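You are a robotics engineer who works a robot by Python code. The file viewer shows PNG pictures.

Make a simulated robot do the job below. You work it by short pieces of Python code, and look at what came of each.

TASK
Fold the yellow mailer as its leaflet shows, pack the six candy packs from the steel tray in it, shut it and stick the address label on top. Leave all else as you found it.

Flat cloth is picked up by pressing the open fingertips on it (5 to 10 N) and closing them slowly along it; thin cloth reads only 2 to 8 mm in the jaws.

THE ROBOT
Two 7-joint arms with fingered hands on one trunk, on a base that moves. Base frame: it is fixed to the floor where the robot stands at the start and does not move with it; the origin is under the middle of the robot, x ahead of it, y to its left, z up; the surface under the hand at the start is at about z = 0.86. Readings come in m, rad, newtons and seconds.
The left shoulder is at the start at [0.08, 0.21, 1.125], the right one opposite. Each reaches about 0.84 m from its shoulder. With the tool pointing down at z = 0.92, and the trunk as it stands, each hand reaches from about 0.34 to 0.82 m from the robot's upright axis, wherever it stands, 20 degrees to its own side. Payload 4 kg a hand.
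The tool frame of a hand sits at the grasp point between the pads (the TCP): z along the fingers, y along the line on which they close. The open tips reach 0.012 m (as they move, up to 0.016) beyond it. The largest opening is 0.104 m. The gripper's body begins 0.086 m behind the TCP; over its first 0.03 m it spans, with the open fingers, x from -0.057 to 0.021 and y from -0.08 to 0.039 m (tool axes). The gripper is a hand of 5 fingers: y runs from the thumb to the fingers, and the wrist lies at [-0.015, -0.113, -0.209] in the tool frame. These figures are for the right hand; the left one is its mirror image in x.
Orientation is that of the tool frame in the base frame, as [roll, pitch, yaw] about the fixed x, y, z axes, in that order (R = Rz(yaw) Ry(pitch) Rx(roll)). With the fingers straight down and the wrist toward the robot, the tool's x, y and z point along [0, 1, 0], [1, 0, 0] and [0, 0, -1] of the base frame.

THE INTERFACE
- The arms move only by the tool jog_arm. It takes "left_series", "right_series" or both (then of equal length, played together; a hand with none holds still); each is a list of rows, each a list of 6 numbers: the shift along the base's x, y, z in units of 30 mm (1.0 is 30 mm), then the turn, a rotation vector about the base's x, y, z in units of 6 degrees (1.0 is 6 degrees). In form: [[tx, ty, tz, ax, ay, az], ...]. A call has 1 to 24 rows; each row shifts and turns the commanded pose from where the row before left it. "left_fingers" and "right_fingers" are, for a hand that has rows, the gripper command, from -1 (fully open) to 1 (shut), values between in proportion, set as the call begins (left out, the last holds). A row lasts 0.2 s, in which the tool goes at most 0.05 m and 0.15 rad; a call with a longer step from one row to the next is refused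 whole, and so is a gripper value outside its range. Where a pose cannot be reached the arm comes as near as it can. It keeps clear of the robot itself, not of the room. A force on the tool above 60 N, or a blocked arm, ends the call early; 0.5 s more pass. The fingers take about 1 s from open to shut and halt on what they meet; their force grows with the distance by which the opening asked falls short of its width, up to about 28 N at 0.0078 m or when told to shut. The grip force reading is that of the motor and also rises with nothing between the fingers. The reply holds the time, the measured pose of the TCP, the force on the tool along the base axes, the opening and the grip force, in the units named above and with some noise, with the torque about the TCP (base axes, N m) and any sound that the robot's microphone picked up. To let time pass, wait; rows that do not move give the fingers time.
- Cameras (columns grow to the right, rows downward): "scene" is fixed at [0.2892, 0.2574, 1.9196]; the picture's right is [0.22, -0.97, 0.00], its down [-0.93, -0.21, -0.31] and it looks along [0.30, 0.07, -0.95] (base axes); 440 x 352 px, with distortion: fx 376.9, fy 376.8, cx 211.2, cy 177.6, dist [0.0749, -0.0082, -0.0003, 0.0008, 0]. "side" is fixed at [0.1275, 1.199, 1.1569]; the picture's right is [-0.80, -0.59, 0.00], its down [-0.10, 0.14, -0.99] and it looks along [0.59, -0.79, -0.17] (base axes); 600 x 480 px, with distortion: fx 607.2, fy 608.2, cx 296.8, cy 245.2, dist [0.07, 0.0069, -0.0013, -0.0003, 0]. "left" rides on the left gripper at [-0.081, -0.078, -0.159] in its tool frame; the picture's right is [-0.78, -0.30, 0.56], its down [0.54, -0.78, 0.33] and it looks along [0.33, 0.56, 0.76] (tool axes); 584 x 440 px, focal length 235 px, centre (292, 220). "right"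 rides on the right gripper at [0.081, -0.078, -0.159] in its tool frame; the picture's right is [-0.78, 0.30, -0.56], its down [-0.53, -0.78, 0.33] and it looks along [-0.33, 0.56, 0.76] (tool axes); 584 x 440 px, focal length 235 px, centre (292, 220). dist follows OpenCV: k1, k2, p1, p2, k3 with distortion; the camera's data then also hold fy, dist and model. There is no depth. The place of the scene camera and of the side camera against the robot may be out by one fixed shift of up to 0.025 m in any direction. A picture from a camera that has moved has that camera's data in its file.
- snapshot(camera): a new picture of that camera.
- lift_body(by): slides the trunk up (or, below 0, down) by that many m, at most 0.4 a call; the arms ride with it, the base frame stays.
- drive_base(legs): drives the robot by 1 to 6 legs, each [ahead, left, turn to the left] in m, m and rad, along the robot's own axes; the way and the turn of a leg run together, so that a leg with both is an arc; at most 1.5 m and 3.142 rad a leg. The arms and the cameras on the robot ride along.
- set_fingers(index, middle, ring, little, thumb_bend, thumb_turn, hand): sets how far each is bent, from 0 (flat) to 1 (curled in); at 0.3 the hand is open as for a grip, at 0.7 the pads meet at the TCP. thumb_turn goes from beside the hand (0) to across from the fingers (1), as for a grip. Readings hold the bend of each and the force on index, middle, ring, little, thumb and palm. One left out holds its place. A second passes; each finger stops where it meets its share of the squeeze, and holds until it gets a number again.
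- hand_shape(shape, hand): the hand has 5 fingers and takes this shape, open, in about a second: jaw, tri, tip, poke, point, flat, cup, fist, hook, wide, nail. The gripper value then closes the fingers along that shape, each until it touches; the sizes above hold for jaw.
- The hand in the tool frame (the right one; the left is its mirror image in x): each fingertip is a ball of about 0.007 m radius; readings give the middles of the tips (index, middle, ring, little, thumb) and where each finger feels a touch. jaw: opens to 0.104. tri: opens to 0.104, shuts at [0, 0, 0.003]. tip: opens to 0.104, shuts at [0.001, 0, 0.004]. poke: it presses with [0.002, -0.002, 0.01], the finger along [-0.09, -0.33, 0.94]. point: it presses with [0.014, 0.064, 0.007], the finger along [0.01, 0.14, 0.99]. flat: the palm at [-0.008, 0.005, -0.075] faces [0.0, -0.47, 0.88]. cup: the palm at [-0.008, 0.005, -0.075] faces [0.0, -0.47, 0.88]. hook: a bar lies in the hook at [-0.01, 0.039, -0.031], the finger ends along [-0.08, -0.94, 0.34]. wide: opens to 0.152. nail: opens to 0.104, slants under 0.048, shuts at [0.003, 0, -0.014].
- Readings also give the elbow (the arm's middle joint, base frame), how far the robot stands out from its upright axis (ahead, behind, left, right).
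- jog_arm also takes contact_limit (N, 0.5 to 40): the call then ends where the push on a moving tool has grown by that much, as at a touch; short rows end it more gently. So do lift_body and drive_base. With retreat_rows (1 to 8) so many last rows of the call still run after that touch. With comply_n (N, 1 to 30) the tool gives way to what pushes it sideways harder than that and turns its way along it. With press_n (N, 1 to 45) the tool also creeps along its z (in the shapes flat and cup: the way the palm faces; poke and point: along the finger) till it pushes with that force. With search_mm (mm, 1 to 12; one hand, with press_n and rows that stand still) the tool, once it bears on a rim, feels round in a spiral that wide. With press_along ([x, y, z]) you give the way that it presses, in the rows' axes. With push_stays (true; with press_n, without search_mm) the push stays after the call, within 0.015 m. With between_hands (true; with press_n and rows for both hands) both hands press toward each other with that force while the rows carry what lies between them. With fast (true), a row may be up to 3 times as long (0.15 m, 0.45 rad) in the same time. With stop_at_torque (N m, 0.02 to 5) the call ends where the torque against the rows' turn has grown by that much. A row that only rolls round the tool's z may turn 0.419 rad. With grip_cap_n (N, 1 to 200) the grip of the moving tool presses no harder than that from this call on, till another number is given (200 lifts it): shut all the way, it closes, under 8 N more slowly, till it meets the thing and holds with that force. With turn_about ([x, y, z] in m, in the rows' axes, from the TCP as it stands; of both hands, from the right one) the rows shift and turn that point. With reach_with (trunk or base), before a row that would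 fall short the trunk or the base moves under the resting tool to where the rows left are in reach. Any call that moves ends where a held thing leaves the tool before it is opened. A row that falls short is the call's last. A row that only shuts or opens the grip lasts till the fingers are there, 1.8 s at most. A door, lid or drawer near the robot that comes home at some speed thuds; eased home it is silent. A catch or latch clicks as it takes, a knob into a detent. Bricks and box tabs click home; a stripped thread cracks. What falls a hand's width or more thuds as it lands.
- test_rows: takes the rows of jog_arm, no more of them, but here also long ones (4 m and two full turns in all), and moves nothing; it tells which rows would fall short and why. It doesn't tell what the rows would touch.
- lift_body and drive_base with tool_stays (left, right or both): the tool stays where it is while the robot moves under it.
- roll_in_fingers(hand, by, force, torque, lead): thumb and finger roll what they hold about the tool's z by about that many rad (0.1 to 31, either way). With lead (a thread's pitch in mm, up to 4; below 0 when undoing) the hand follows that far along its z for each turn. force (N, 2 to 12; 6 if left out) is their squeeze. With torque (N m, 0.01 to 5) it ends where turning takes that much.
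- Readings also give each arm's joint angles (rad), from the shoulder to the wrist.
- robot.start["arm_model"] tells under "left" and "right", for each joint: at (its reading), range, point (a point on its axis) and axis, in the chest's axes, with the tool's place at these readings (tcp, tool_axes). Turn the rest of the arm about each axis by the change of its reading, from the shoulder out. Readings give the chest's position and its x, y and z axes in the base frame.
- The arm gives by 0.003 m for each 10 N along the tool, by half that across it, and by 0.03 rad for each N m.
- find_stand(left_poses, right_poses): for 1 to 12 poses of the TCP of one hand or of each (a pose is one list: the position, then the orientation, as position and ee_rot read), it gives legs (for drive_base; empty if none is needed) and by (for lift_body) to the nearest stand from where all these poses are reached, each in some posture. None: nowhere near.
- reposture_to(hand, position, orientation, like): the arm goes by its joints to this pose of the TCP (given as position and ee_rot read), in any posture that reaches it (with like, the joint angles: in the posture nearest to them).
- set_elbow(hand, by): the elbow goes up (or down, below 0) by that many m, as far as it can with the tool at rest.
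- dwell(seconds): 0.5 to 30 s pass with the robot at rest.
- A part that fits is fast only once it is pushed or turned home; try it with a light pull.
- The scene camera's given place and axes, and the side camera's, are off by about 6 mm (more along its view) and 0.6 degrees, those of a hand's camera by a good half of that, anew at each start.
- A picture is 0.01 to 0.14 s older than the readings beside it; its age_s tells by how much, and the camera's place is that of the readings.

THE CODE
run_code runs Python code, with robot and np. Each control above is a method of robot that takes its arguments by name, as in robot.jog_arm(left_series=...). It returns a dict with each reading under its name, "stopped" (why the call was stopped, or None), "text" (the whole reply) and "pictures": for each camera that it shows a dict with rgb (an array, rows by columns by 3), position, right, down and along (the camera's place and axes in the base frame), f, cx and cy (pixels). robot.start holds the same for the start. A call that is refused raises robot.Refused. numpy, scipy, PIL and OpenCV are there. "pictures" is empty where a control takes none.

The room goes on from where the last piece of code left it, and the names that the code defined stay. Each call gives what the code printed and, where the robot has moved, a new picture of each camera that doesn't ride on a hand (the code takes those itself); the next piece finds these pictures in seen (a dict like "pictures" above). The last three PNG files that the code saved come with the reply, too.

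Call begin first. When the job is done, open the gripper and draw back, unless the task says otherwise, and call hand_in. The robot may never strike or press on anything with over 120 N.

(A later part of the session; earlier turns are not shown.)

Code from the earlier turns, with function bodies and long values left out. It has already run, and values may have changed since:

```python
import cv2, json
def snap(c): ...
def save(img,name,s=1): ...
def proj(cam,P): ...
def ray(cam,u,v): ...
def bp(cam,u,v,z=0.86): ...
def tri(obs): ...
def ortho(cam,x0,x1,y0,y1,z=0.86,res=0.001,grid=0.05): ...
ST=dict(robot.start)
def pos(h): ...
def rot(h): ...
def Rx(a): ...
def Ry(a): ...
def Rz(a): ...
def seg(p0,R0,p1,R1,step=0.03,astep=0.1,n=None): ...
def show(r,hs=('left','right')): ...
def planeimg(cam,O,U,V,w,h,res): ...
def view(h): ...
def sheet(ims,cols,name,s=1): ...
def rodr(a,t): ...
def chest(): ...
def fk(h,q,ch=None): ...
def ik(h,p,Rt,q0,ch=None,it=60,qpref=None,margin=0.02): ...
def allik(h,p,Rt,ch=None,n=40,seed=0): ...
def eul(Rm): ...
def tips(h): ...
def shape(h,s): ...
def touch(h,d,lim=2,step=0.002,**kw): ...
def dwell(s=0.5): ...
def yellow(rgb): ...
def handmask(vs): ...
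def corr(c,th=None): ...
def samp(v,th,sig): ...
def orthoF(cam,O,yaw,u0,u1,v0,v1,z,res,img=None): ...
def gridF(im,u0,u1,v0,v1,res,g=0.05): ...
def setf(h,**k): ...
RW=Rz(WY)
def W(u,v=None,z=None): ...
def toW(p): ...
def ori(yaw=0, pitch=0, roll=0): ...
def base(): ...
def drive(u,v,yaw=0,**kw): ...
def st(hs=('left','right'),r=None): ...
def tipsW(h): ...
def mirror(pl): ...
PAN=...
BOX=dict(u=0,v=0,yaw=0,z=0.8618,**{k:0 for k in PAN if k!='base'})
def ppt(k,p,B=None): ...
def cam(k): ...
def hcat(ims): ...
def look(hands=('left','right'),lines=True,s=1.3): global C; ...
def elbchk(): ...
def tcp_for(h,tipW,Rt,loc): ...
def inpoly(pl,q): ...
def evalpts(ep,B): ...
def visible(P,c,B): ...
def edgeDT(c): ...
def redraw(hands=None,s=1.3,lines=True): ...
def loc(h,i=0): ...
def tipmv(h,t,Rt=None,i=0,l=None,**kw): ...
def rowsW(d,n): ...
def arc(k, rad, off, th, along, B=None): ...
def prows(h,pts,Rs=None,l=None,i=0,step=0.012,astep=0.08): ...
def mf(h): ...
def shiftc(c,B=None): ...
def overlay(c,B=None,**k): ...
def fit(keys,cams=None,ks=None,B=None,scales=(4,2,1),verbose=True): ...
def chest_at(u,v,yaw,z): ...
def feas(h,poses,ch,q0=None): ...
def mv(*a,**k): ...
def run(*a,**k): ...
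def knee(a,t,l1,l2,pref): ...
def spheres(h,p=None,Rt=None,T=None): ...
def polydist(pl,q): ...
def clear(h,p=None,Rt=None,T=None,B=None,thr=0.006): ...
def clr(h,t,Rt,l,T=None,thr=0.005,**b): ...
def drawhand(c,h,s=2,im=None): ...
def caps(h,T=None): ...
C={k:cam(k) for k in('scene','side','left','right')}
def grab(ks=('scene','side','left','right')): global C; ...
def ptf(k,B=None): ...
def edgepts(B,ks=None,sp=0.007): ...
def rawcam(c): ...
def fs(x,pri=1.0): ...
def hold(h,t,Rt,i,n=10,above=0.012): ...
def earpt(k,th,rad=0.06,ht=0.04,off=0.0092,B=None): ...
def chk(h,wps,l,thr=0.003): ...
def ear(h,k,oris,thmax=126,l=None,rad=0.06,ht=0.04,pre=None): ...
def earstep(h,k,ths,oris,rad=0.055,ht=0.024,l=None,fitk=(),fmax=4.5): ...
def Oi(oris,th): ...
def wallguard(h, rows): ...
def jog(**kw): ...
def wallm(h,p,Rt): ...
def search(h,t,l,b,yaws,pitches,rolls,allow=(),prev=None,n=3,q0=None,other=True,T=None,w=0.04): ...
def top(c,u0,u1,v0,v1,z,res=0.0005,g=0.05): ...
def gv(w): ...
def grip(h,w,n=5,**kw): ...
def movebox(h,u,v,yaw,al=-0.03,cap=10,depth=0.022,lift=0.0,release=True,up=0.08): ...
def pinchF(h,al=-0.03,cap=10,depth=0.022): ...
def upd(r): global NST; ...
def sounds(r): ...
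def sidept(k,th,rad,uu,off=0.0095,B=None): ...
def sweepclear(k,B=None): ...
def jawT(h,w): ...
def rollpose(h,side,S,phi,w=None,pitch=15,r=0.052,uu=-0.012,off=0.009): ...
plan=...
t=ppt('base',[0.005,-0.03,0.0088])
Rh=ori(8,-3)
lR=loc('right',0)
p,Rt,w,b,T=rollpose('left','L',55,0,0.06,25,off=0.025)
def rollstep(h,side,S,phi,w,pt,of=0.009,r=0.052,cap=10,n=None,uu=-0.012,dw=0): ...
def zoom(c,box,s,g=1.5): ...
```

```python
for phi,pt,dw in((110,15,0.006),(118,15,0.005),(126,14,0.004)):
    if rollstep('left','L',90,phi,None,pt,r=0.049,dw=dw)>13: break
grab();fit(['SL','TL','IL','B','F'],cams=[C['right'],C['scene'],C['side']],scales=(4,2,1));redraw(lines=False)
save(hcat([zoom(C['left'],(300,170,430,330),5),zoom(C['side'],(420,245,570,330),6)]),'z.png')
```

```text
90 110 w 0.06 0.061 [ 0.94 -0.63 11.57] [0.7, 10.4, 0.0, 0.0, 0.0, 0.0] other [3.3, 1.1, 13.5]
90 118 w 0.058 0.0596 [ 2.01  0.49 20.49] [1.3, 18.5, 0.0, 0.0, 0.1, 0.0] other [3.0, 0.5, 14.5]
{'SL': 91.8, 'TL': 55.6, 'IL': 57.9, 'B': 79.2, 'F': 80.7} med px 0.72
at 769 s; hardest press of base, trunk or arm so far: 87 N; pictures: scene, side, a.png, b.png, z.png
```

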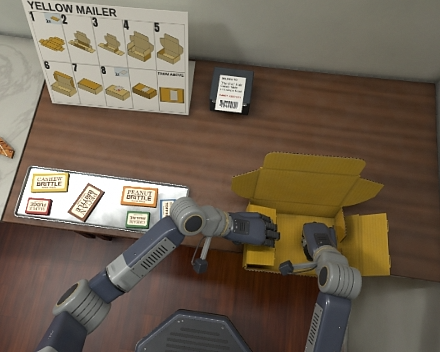

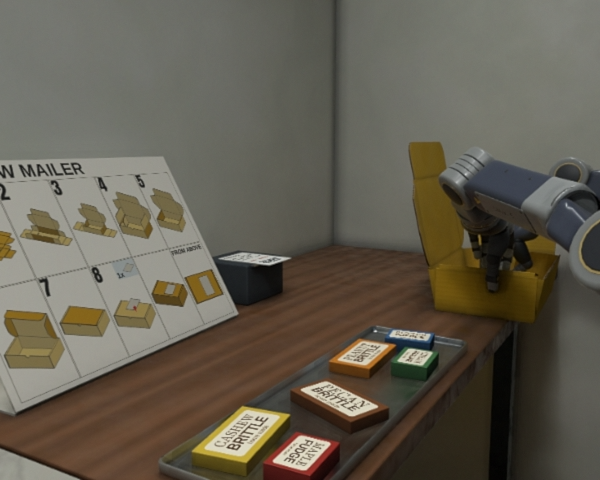

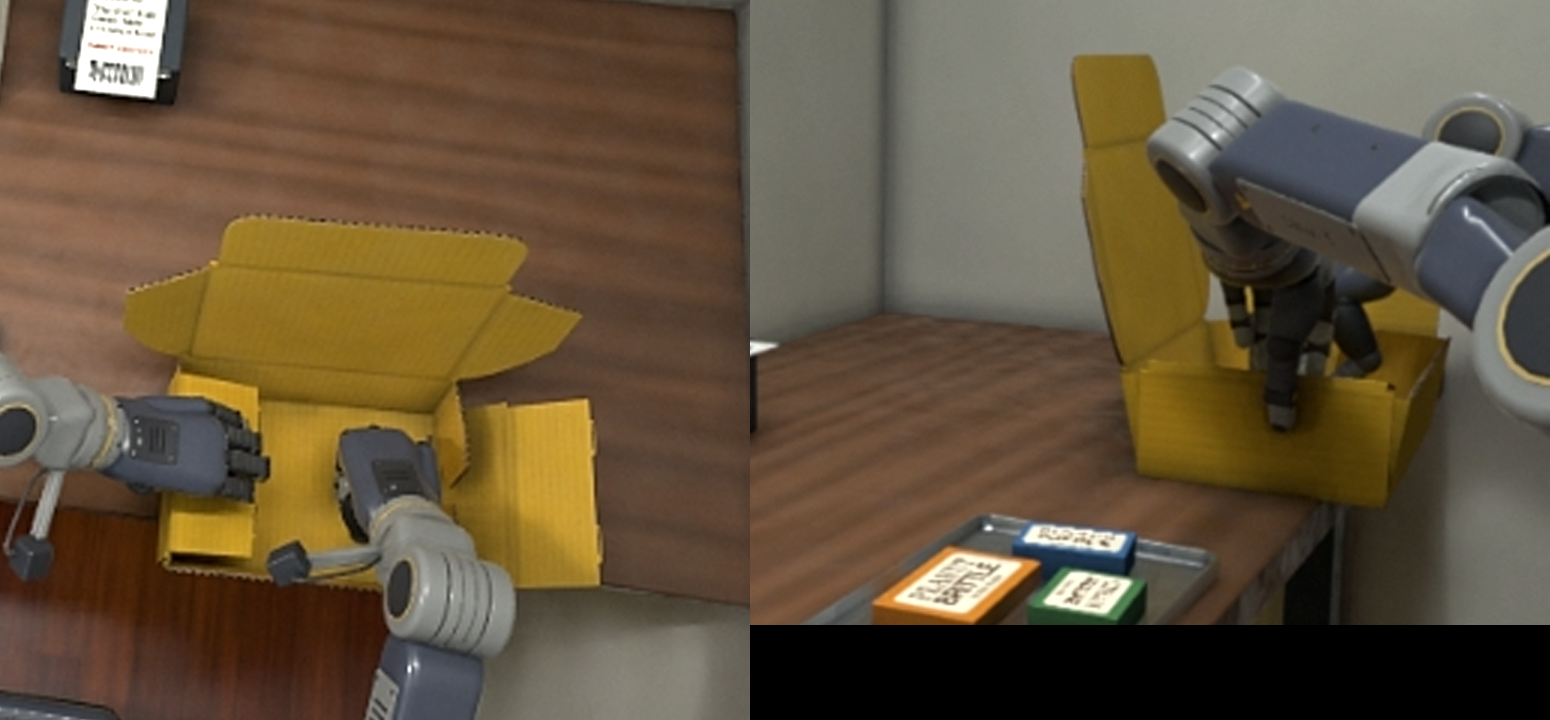

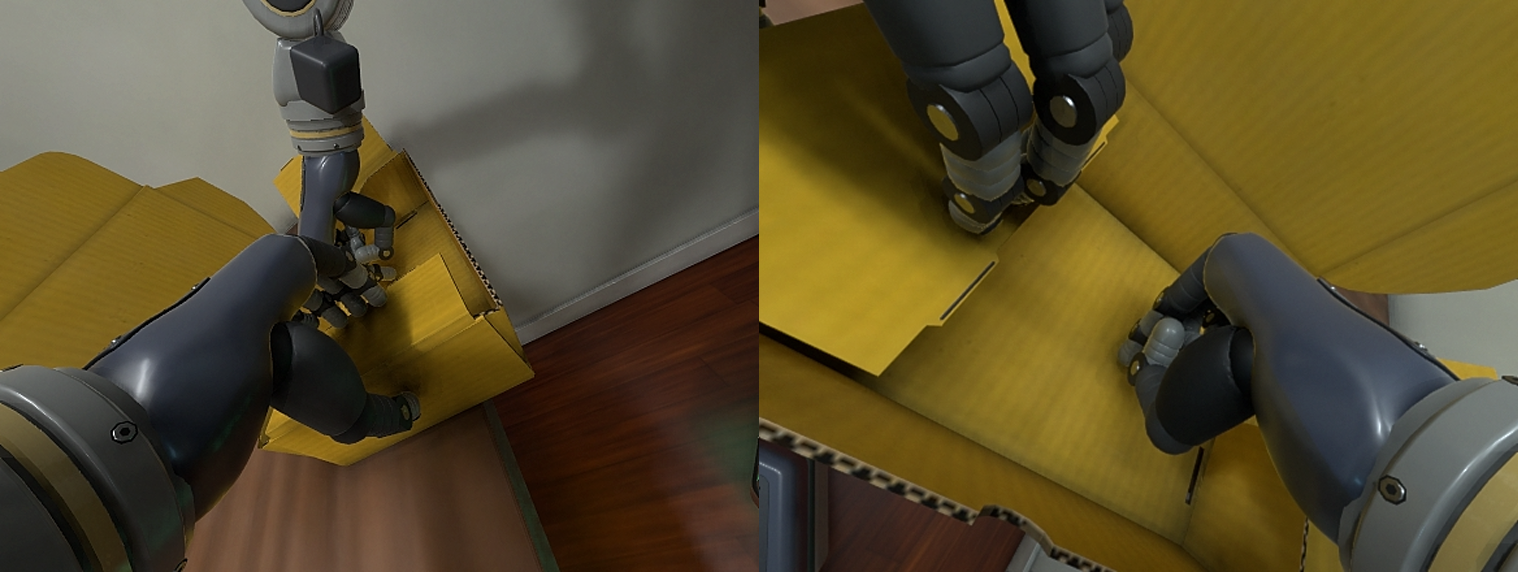

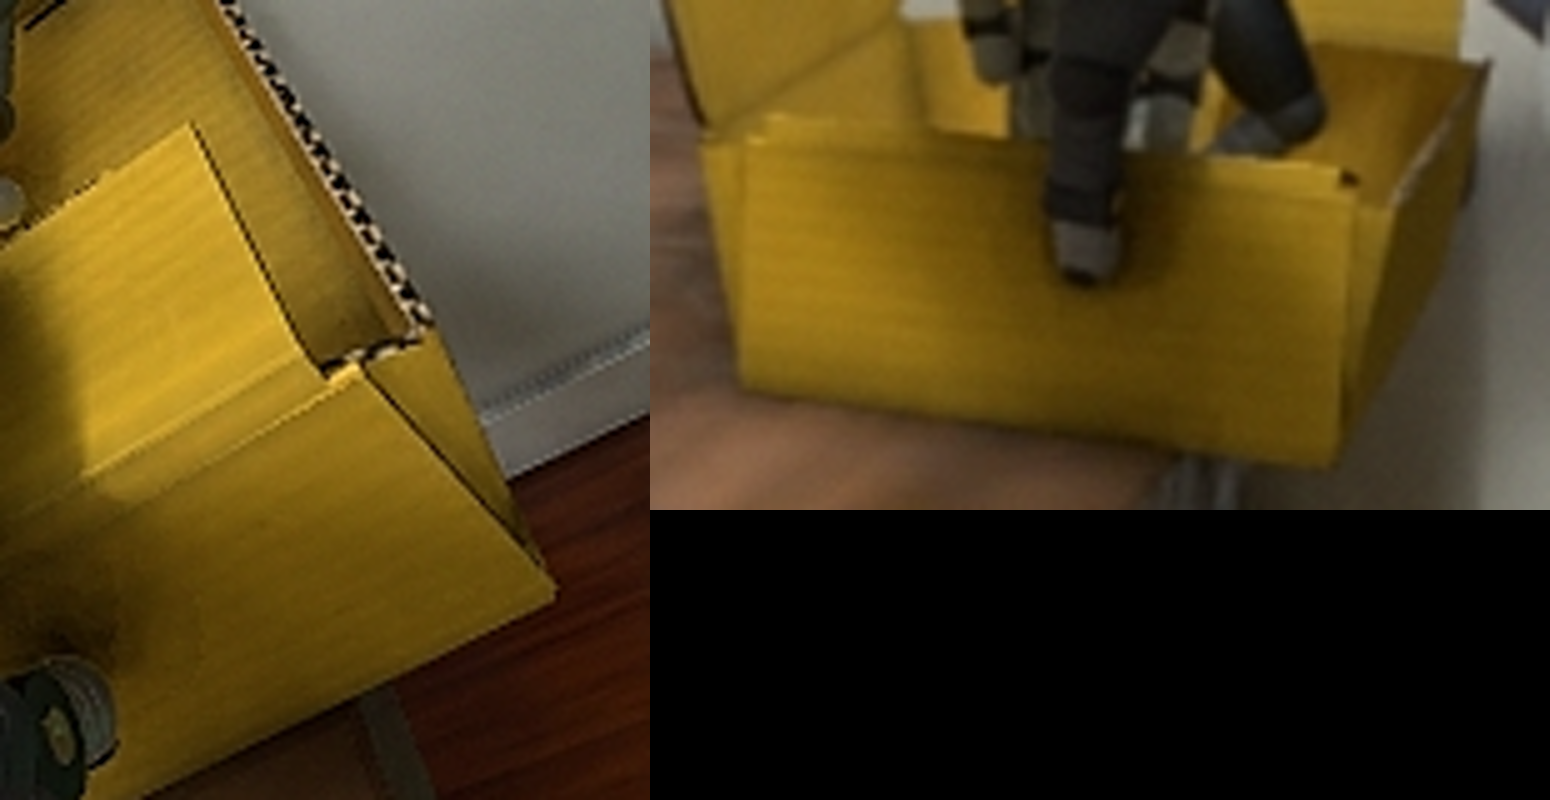

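```python
import inspect
print(BOX)
print(PAN)
st()
```

```text
{'u': -0.10052533163009313, 'v': 0.04542439655252159, 'yaw': 2.072183221025611, 'z': 0.8618, 'F': 80.68776229431865, 'B': 79.2273845937185, 'lid': -1.5172226415680108, 'tuck': 0, 'eFL': 99.32224994157133, 'eBL': 97.56786309331083, 'dL': 13.504576518881922, 'SL': 91.84800179267728, 'TL': 55.57277338662103, 'IL': 57.89387183286597, 'eFR': 100.0076672576185, 'eBR': 90.92496620407707, 'dR': 0, 'SR': 57.172491035841716, 'TR': 0, 'IR': 0, 'ou': 0.0034201497466720067, 'ov': -0.0011211663111355193, 'tilt': 0}
{'base': (None, None, [(-0.079, -0.122), (-0.079, 0.122), (0.079, 0.122), (0.079, -0.122)]), 'F': ('base', ((-0.079, 0), (0, 1)), [(-0.079, -0.12), (-0.079, 0.12), (-0.151, 0.12), (-0.151, -0.12)]), 'B': ('base', ((0.079, 0), (0, -1)), [(0.079, -0.12), (0.079, 0.12), (0.152, 0.12), (0.152, -0.12)]), 'lid': ('B', ((0.152, 0), (0, -1)), [(0.152, -0.112), (0.152, 0.112), (0.309, 0.112), (0.309, -0.112)]), 'tuck': ('lid', ((0.309, 0), (0, -1)), [(0.309, -0.108), (0.309, 0.108), (0.365, 0.108), (0.379, 0.094), (0.379, -0.094), (0.365, -0.108)]), 'eFL': ('F', ((0, 0.119), (1, 0)), [(-0.082, 0.119), (-0.082, 0.196), (-0.133, 0.196), (-0.146, 0.171), (-0.149, 0.119)]), 'eBL': ('B', ((0, 0.119), (1, 0)), [(0.082, 0.119), (0.082, 0.196), (0.133, 0.196), (0.146, 0.171), (0.149, 0.119)]), 'dL': ('lid', ((0, 0.112), (1, 0)), [(0.155, 0.112), (0.163, 0.138), (0.187, 0.158), (0.222, 0.176), (0.28, 0.176), (0.303, 0.112)]), 'SL': ('base', ((0, 0.123), (1, 0)), [(-0.08, 0.123), (-0.08, 0.196), (0.08, 0.196), (0.08, 0.123)]), 'TL': ('SL', ((0, 0.196), (1, 0)), [(-0.076, 0.196), (-0.076, 0.204), (0.076, 0.204), (0.076, 0.196)]), 'IL': ('TL', ((0, 0.204), (1, 0)), [(-0.076, 0.204), (-0.073, 0.274), (0.073, 0.274), (0.076, 0.204)]),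 'eFR': ('F', ((0, -0.119), (-1, 0)), [(-0.082, -0.119), (-0.082, -0.196), (-0.133, -0.196), (-0.146, -0.171), (-0.149, -0.119)]), 'eBR': ('B', ((0, -0.119), (-1, 0)), [(0.082, -0.119), (0.082, -0.196), (0.133, -0.196), (0.146, -0.171), (0.149, -0.119)]), 'dR': ('lid', ((0, -0.112), (-1, 0)), [(0.155, -0.112), (0.163, -0.138), (0.187, -0.158), (0.222, -0.176), (0.28, -0.176), (0.303, -0.112)]), 'SR': ('base', ((0, -0.123), (-1, 0)), [(-0.08, -0.123), (-0.08, -0.196), (0.08, -0.196), (0.08, -0.123)]), 'TR': ('SR', ((0, -0.196), (-1, 0)), [(-0.076, -0.196), (-0.076, -0.204), (0.076, -0.204), (0.076, -0.196)]), 'IR': ('TR', ((0, -0.204), (-1, 0)), [(-0.076, -0.204), (-0.073, -0.274), (0.073, -0.274), (0.076, -0.204)])}
  left tcpW [-0.1151  0.1486  0.9278] F [ 2.2 -0.1 20.3] ff [1.3, 18.5, 0.0, 0.0, 0.1, 0.0] w 0.0596 elbW [-0.33  0.51  1.03] q [ 0.05  0.67 -0.82  1.24  1.18 -1.1  -0.94]
  right tcpW [-0.0939  0.0124  0.8712] F [ 3.   0.2 14.5] ff [14.4, 0.0, 0.1, 0.0, 0.0, 0.0] w 0.0 elbW [-0.48  0.02  0.98] q [ 0.95  0.23 -0.78  1.69  0.32 -1.26 -0.27]
at 769 s; hardest press of base, trunk or arm so far: 87 N; pictures: none, as the robot has not moved
```

```python
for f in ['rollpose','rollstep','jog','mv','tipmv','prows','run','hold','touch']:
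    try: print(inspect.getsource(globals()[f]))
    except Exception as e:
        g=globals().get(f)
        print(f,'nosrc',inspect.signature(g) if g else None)
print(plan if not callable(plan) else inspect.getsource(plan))
grab()
for k,c in C.items(): print(k,c['rgb'].shape)
save(hcat([zoom(C['scene'],(190,80,440,320),3),zoom(C['side'],(280,120,600,370),2.5)]),'a.png')
save(zoom(C['left'],(0,0,584,440),2),'b.png')
save(zoom(C['right'],(0,0,584,440),2),'c.png')
```

```text
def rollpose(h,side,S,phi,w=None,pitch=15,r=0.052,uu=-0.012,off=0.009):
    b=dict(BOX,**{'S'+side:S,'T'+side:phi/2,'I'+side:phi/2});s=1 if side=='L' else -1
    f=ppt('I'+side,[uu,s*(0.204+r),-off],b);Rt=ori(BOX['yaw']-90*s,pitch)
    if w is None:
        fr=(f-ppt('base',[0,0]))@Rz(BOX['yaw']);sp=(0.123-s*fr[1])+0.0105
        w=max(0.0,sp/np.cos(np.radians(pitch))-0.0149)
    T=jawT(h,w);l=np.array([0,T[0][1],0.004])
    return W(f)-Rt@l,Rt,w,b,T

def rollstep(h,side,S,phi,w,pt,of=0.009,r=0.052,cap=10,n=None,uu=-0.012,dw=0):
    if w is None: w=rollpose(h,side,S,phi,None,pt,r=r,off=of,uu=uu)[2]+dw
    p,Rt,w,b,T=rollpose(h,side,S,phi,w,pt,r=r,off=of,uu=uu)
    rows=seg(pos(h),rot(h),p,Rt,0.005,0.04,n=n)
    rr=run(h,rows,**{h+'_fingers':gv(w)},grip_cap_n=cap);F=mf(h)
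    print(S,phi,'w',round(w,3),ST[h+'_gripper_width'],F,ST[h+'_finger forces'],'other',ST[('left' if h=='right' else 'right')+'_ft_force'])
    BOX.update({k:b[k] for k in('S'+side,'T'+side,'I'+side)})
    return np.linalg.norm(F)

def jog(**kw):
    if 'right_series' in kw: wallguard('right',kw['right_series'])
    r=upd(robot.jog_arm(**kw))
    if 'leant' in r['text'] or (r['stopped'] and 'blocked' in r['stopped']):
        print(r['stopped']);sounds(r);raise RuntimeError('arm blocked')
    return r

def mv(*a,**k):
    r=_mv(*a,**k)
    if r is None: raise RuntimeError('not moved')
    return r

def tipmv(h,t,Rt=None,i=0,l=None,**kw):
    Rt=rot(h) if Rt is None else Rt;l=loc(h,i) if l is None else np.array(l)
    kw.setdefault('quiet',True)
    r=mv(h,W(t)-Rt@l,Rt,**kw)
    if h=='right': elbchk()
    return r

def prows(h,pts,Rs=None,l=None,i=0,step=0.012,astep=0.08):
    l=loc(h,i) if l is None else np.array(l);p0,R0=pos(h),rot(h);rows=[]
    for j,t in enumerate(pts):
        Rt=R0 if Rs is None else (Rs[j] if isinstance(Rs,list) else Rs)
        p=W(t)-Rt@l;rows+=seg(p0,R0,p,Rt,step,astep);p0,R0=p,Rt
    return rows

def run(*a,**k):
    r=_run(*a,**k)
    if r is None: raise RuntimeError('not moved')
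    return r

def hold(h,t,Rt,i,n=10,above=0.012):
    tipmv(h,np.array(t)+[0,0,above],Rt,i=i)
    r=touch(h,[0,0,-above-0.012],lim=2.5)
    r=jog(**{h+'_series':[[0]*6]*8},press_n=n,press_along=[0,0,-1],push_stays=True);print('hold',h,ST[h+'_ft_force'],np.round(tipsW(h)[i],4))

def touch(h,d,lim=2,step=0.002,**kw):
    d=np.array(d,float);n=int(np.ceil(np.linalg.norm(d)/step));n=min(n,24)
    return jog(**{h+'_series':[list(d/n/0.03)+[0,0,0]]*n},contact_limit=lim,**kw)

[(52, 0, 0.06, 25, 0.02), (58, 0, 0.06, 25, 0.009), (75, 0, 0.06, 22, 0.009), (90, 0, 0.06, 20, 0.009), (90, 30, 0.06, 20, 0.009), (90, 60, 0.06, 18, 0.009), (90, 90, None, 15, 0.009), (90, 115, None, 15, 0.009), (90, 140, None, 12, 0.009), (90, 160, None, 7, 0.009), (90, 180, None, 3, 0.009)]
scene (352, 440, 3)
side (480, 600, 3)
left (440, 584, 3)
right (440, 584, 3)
at 769 s; hardest press of base, trunk or arm so far: 87 N; pictures: a.png, b.png, c.png
```

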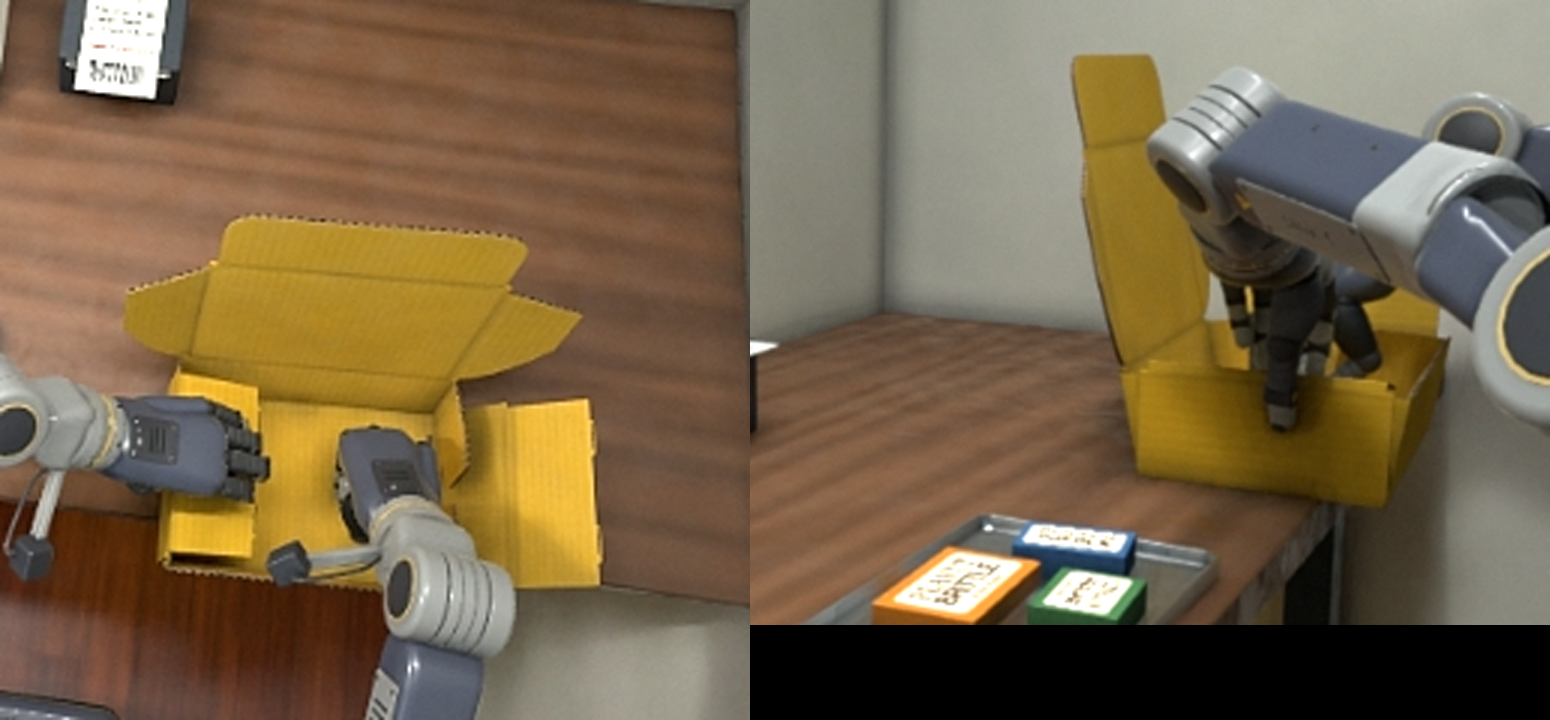

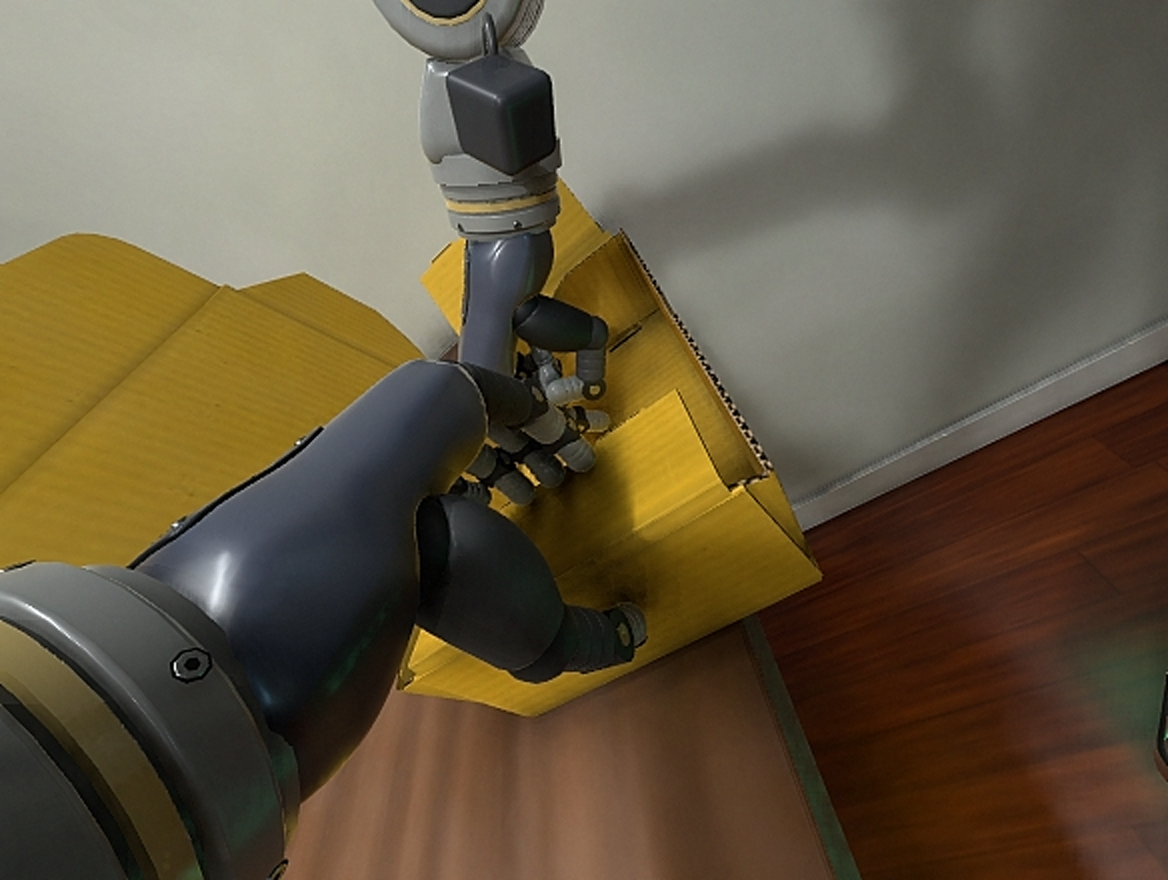

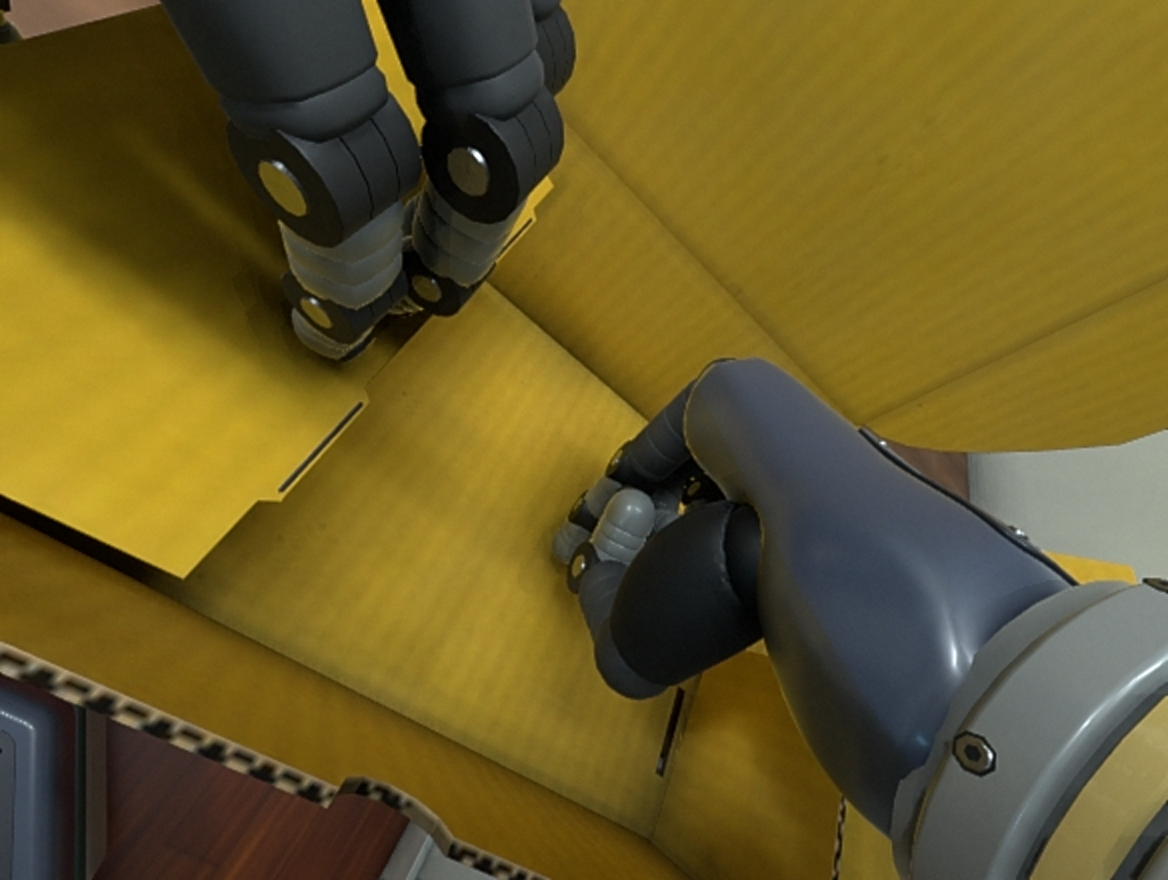

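```python
for phi in (108,98,88):
    rollstep('left','L',90,phi,0.058,15)
    grab();fit(['F','B','SL','TL','IL','u','v','yaw'],cams=[C['scene'],C['side'],C['right']],scales=(4,2,1))
save(hcat([zoom(C['scene'],(215,180,335,290),6),zoom(C['side'],(410,230,580,340),5)]),'a.png')
save(zoom(C['left'],(180,160,440,380),4),'b.png')
save(zoom(C['right'],(0,0,584,440),2),'c.png')
```

```text
90 108 w 0.058 0.0578 [ 2.45  1.33 20.26] [0.0, 20.1, 0.0, 0.0, 0.8, 0.0] other [6.1, 0.5, 14.4]
{'F': 80.6, 'B': 79.3, 'SL': 88.4, 'TL': 49.2, 'IL': 51.5, 'u': -0.1002, 'v': 0.0443, 'yaw': 2.6} med px 0.68
90 98 w 0.058 0.0581 [1.41 0.78 6.71] [0.0, 5.5, 0.1, 0.0, 2.1, 0.1] other [2.6, 0.6, 11.6]
{'F': 80.8, 'B': 79.4, 'SL': 91.8, 'TL': 48.4, 'IL': 49.2, 'u': -0.1014, 'v': 0.0442, 'yaw': 2.8} med px 0.59
90 88 w 0.058 0.057 [ 0.26  0.79 -0.26] [0.1, 0.2, 0.1, 0.0, 0.6, 0.0] other [-0.3, 1.0, 13.8]
{'F': 80.5, 'B': 79.2, 'SL': 88.5, 'TL': 45.3, 'IL': 44.1, 'u': -0.1018, 'v': 0.0425, 'yaw': 2.9} med px 0.71
at 774 s; hardest press of base, trunk or arm so far: 87 N; pictures: scene, side, a.png, b.png, c.png
```

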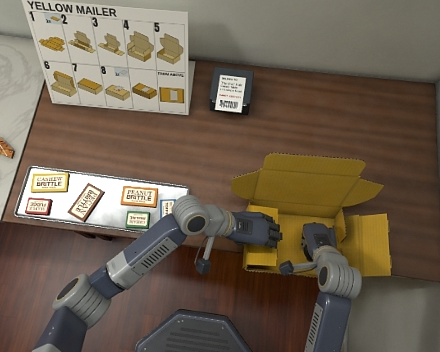

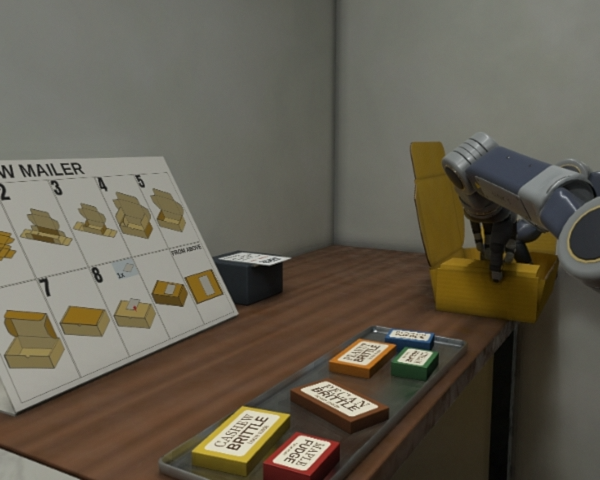

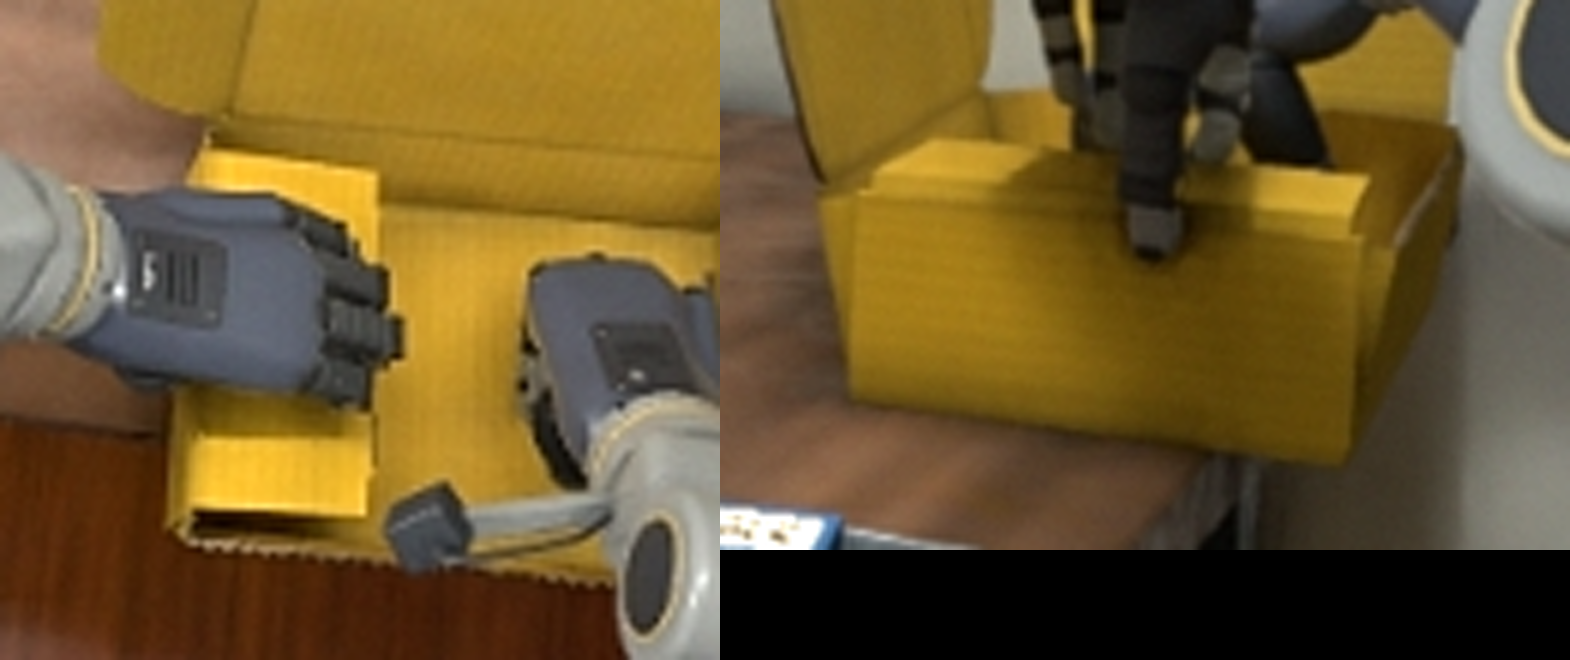

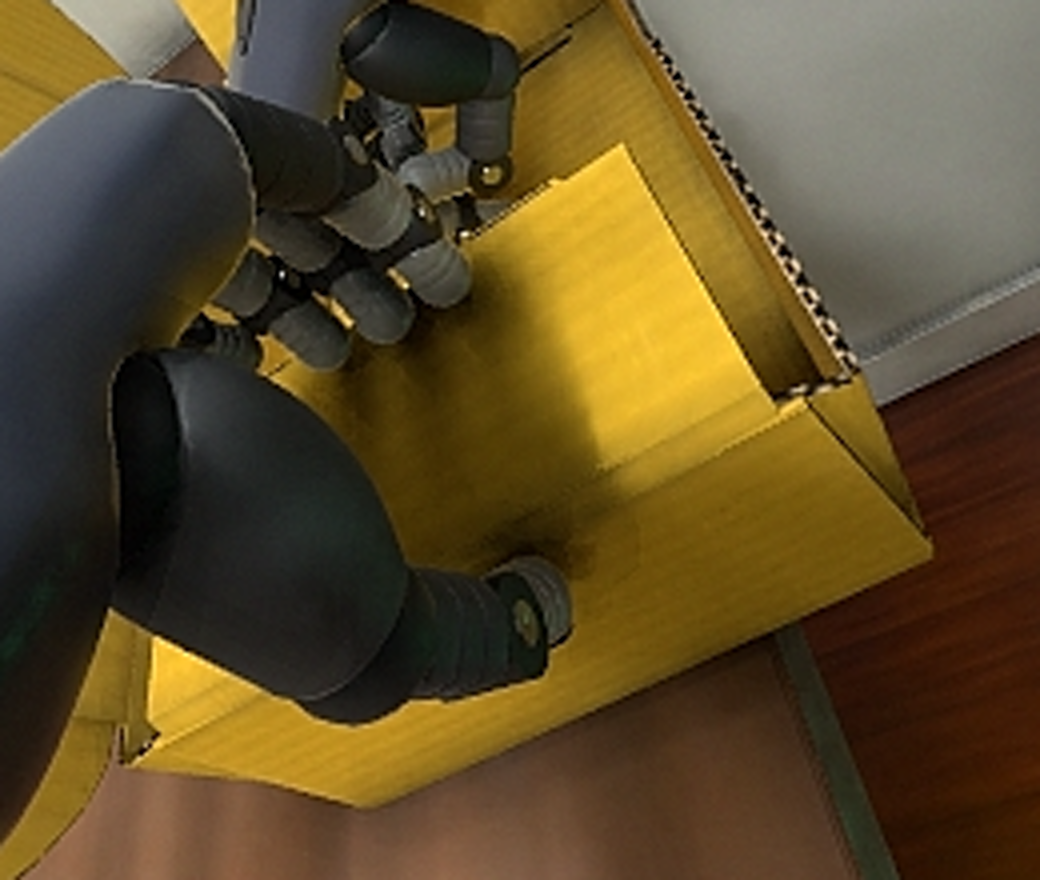

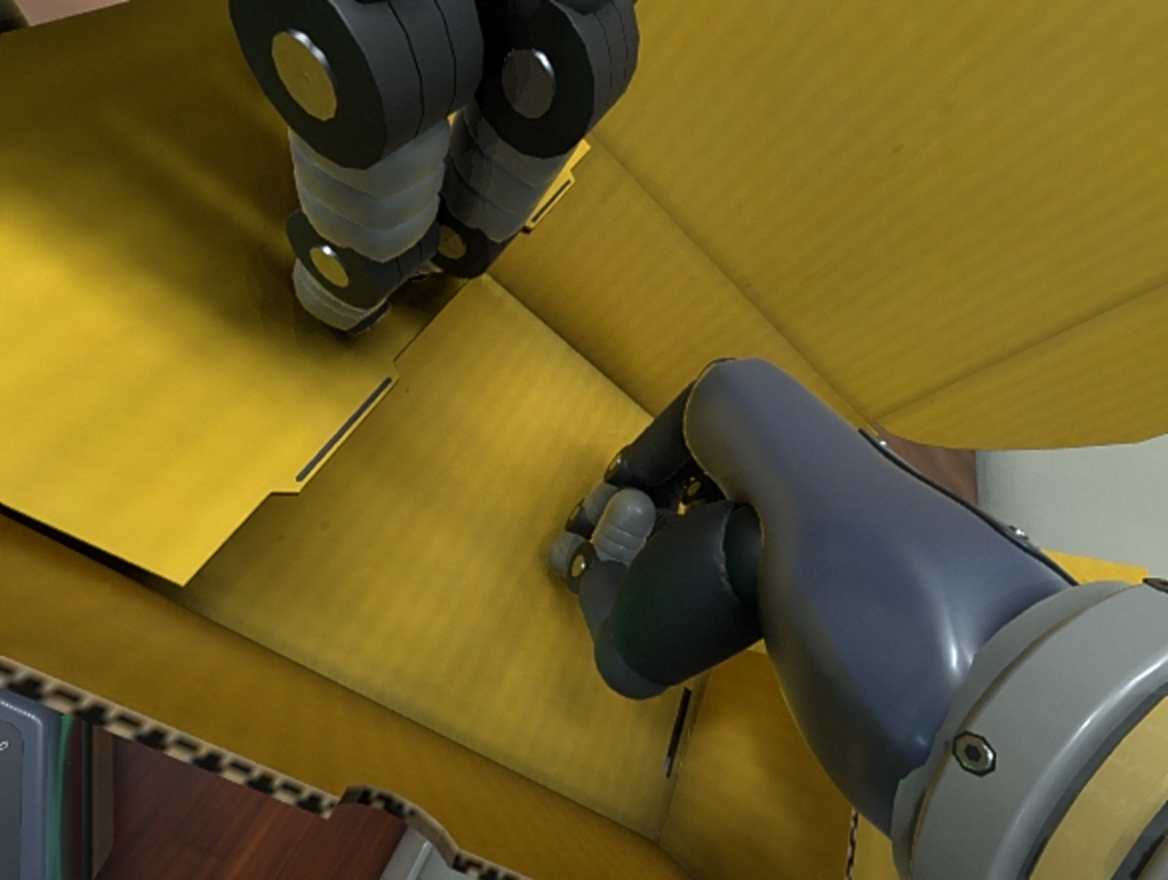

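```python
rollstep('left','L',86,88,0.060,15)
rollstep('left','L',82,86,0.062,15)
st()
```

```text
86 88 w 0.06 0.0601 [-0.15  0.08  0.26] [0.0, 0.3, 0.0, 0.0, 0.2, 0.0] other [-0.4, 0.2, 15.0]
82 86 w 0.062 0.0612 [ 0.15 -0.31  0.02] [0.0, 0.4, 0.0, 0.1, 0.1, 0.0] other [-0.8, 0.1, 14.1]
  left tcpW [-0.1183  0.1593  0.9584] F [0.4 0.6 0.7] ff [0.0, 0.4, 0.0, 0.1, 0.1, 0.0] w 0.0612 elbW [-0.32  0.52  1.04] q [ 0.1   0.7  -0.84  1.34  1.17 -1.16 -0.84]
  right tcpW [-0.0954  0.0117  0.8678] F [-0.8  0.2 14.1] ff [14.6, 0.0, 0.1, 0.0, 0.0, 0.0] w 0.0 elbW [-0.48  0.02  0.98] q [ 0.95  0.23 -0.78  1.68  0.32 -1.26 -0.27]
at 777 s; hardest press of base, trunk or arm so far: 87 N; pictures: scene, side
```

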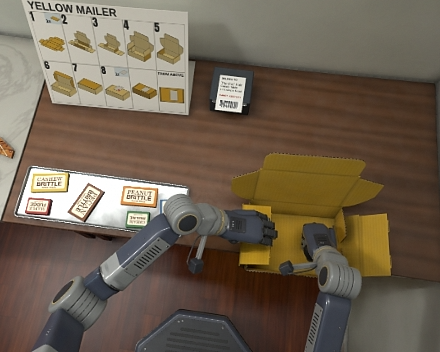

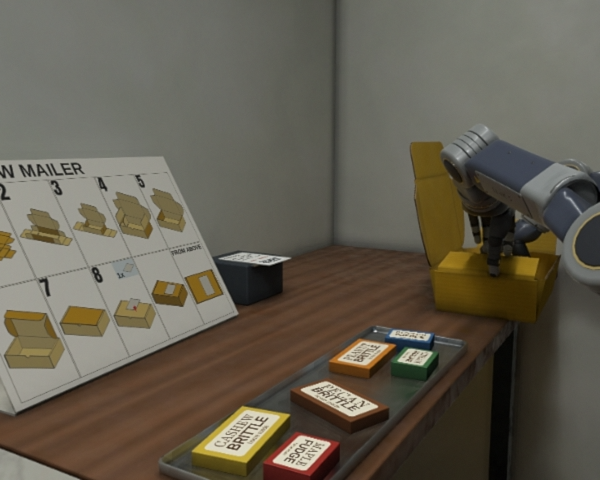

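```python
p0=pos('left')
run('left',seg(p0,rot('left'),p0+RW@np.array([0,0.012,0.012]),rot('left'),0.005,0.04),left_fingers=gv(0.08))
print(mf('left'),ST['left_finger forces'])
p0=pos('left')
run('left',seg(p0,rot('left'),p0+RW@np.array([-0.0,0.02,0.04]),rot('left'),0.008,0.04))
print(mf('left'),ST['left_finger forces'])
grab()
BOX.update(SL=78,TL=38,IL=38)
fit(['F','B','SL','TL','IL','u','v','yaw'],cams=[C['scene'],C['side'],C['right']],scales=(6,4,2,1))
redraw()
```

```text
[ 0.13 -0.41  0.14] [0.0, 0.0, 0.1, 0.0, 0.1, 0.0]
[ 0.07 -0.27  0.05] [0.0, 0.0, 0.1, 0.1, 0.0, 0.1]
{'F': 80.0, 'B': 79.6, 'SL': 77.2, 'TL': 38.8, 'IL': 36.1, 'u': -0.1014, 'v': 0.0452, 'yaw': 2.5} med px 0.64
at 780 s; hardest press of base, trunk or arm so far: 87 N; pictures: scene, side, a.png, b.png
```

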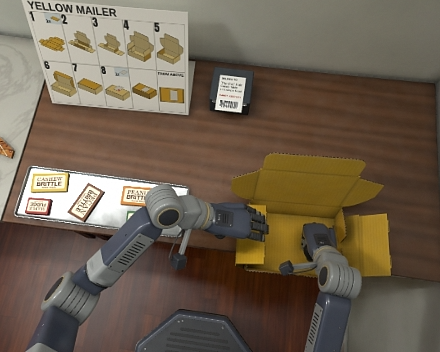

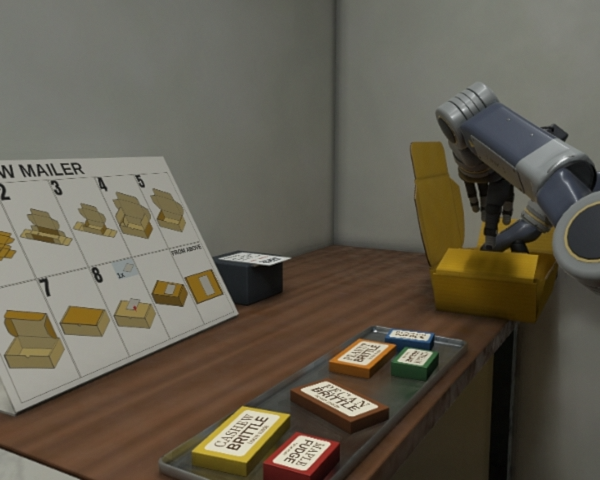

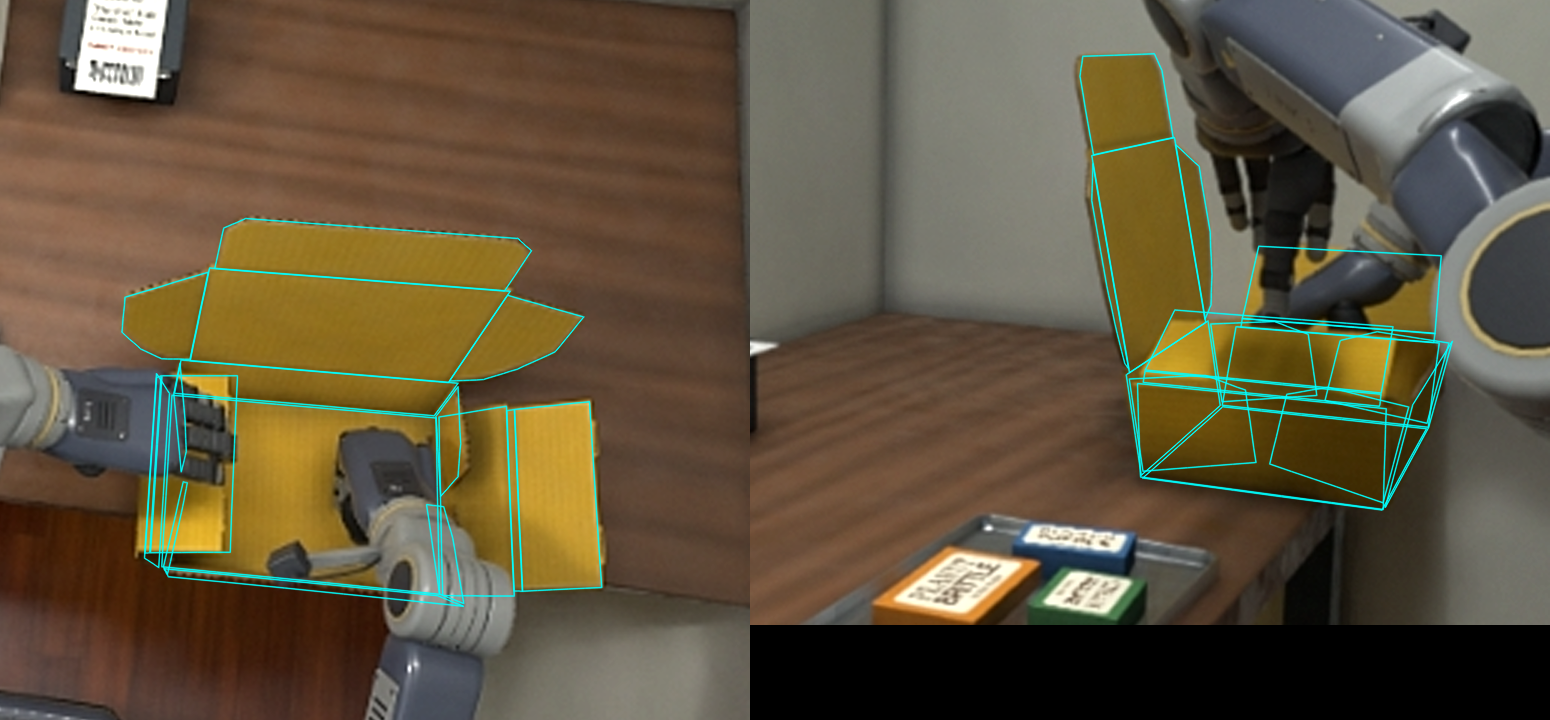

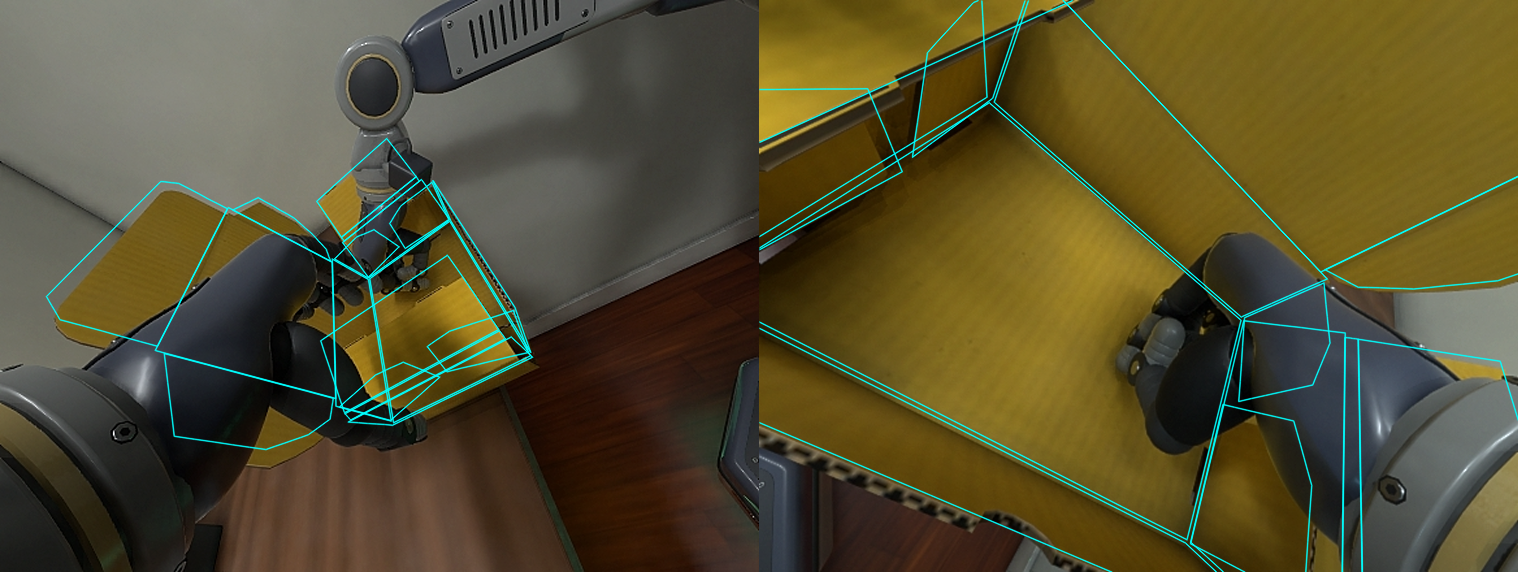

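```python
BOX.update(SL=72,TL=41,IL=41,eFL=93,eBL=93)
fit(['SL','TL','IL'],cams=[C['scene'],C['side']],scales=(4,2,1))
fit(['eFL','eBL'],cams=[C['right']],ks=['eFL','eBL'],scales=(6,4,2,1))
c=C['right'];im=c['rgb'].astype(float)
save(hcat([zoom(dict(c,rgb=np.clip((im/255)**0.6*255,0,255).astype(np.uint8)),(0,0,260,220),3),overlay(c,s=3,crop=(0,0,260,220))]),'b.png')
save(hcat([overlay(C['scene'],s=6,crop=(215,180,335,290)),overlay(C['side'],s=5,crop=(410,230,580,340))]),'a.png')
```

```text
{'SL': 72.0, 'TL': 49.9, 'IL': 33.7} med px 0.6
{'eFL': 99.7, 'eBL': 97.5} med px 0.55
at 780 s; hardest press of base, trunk or arm so far: 87 N; pictures: b.png, a.png
```

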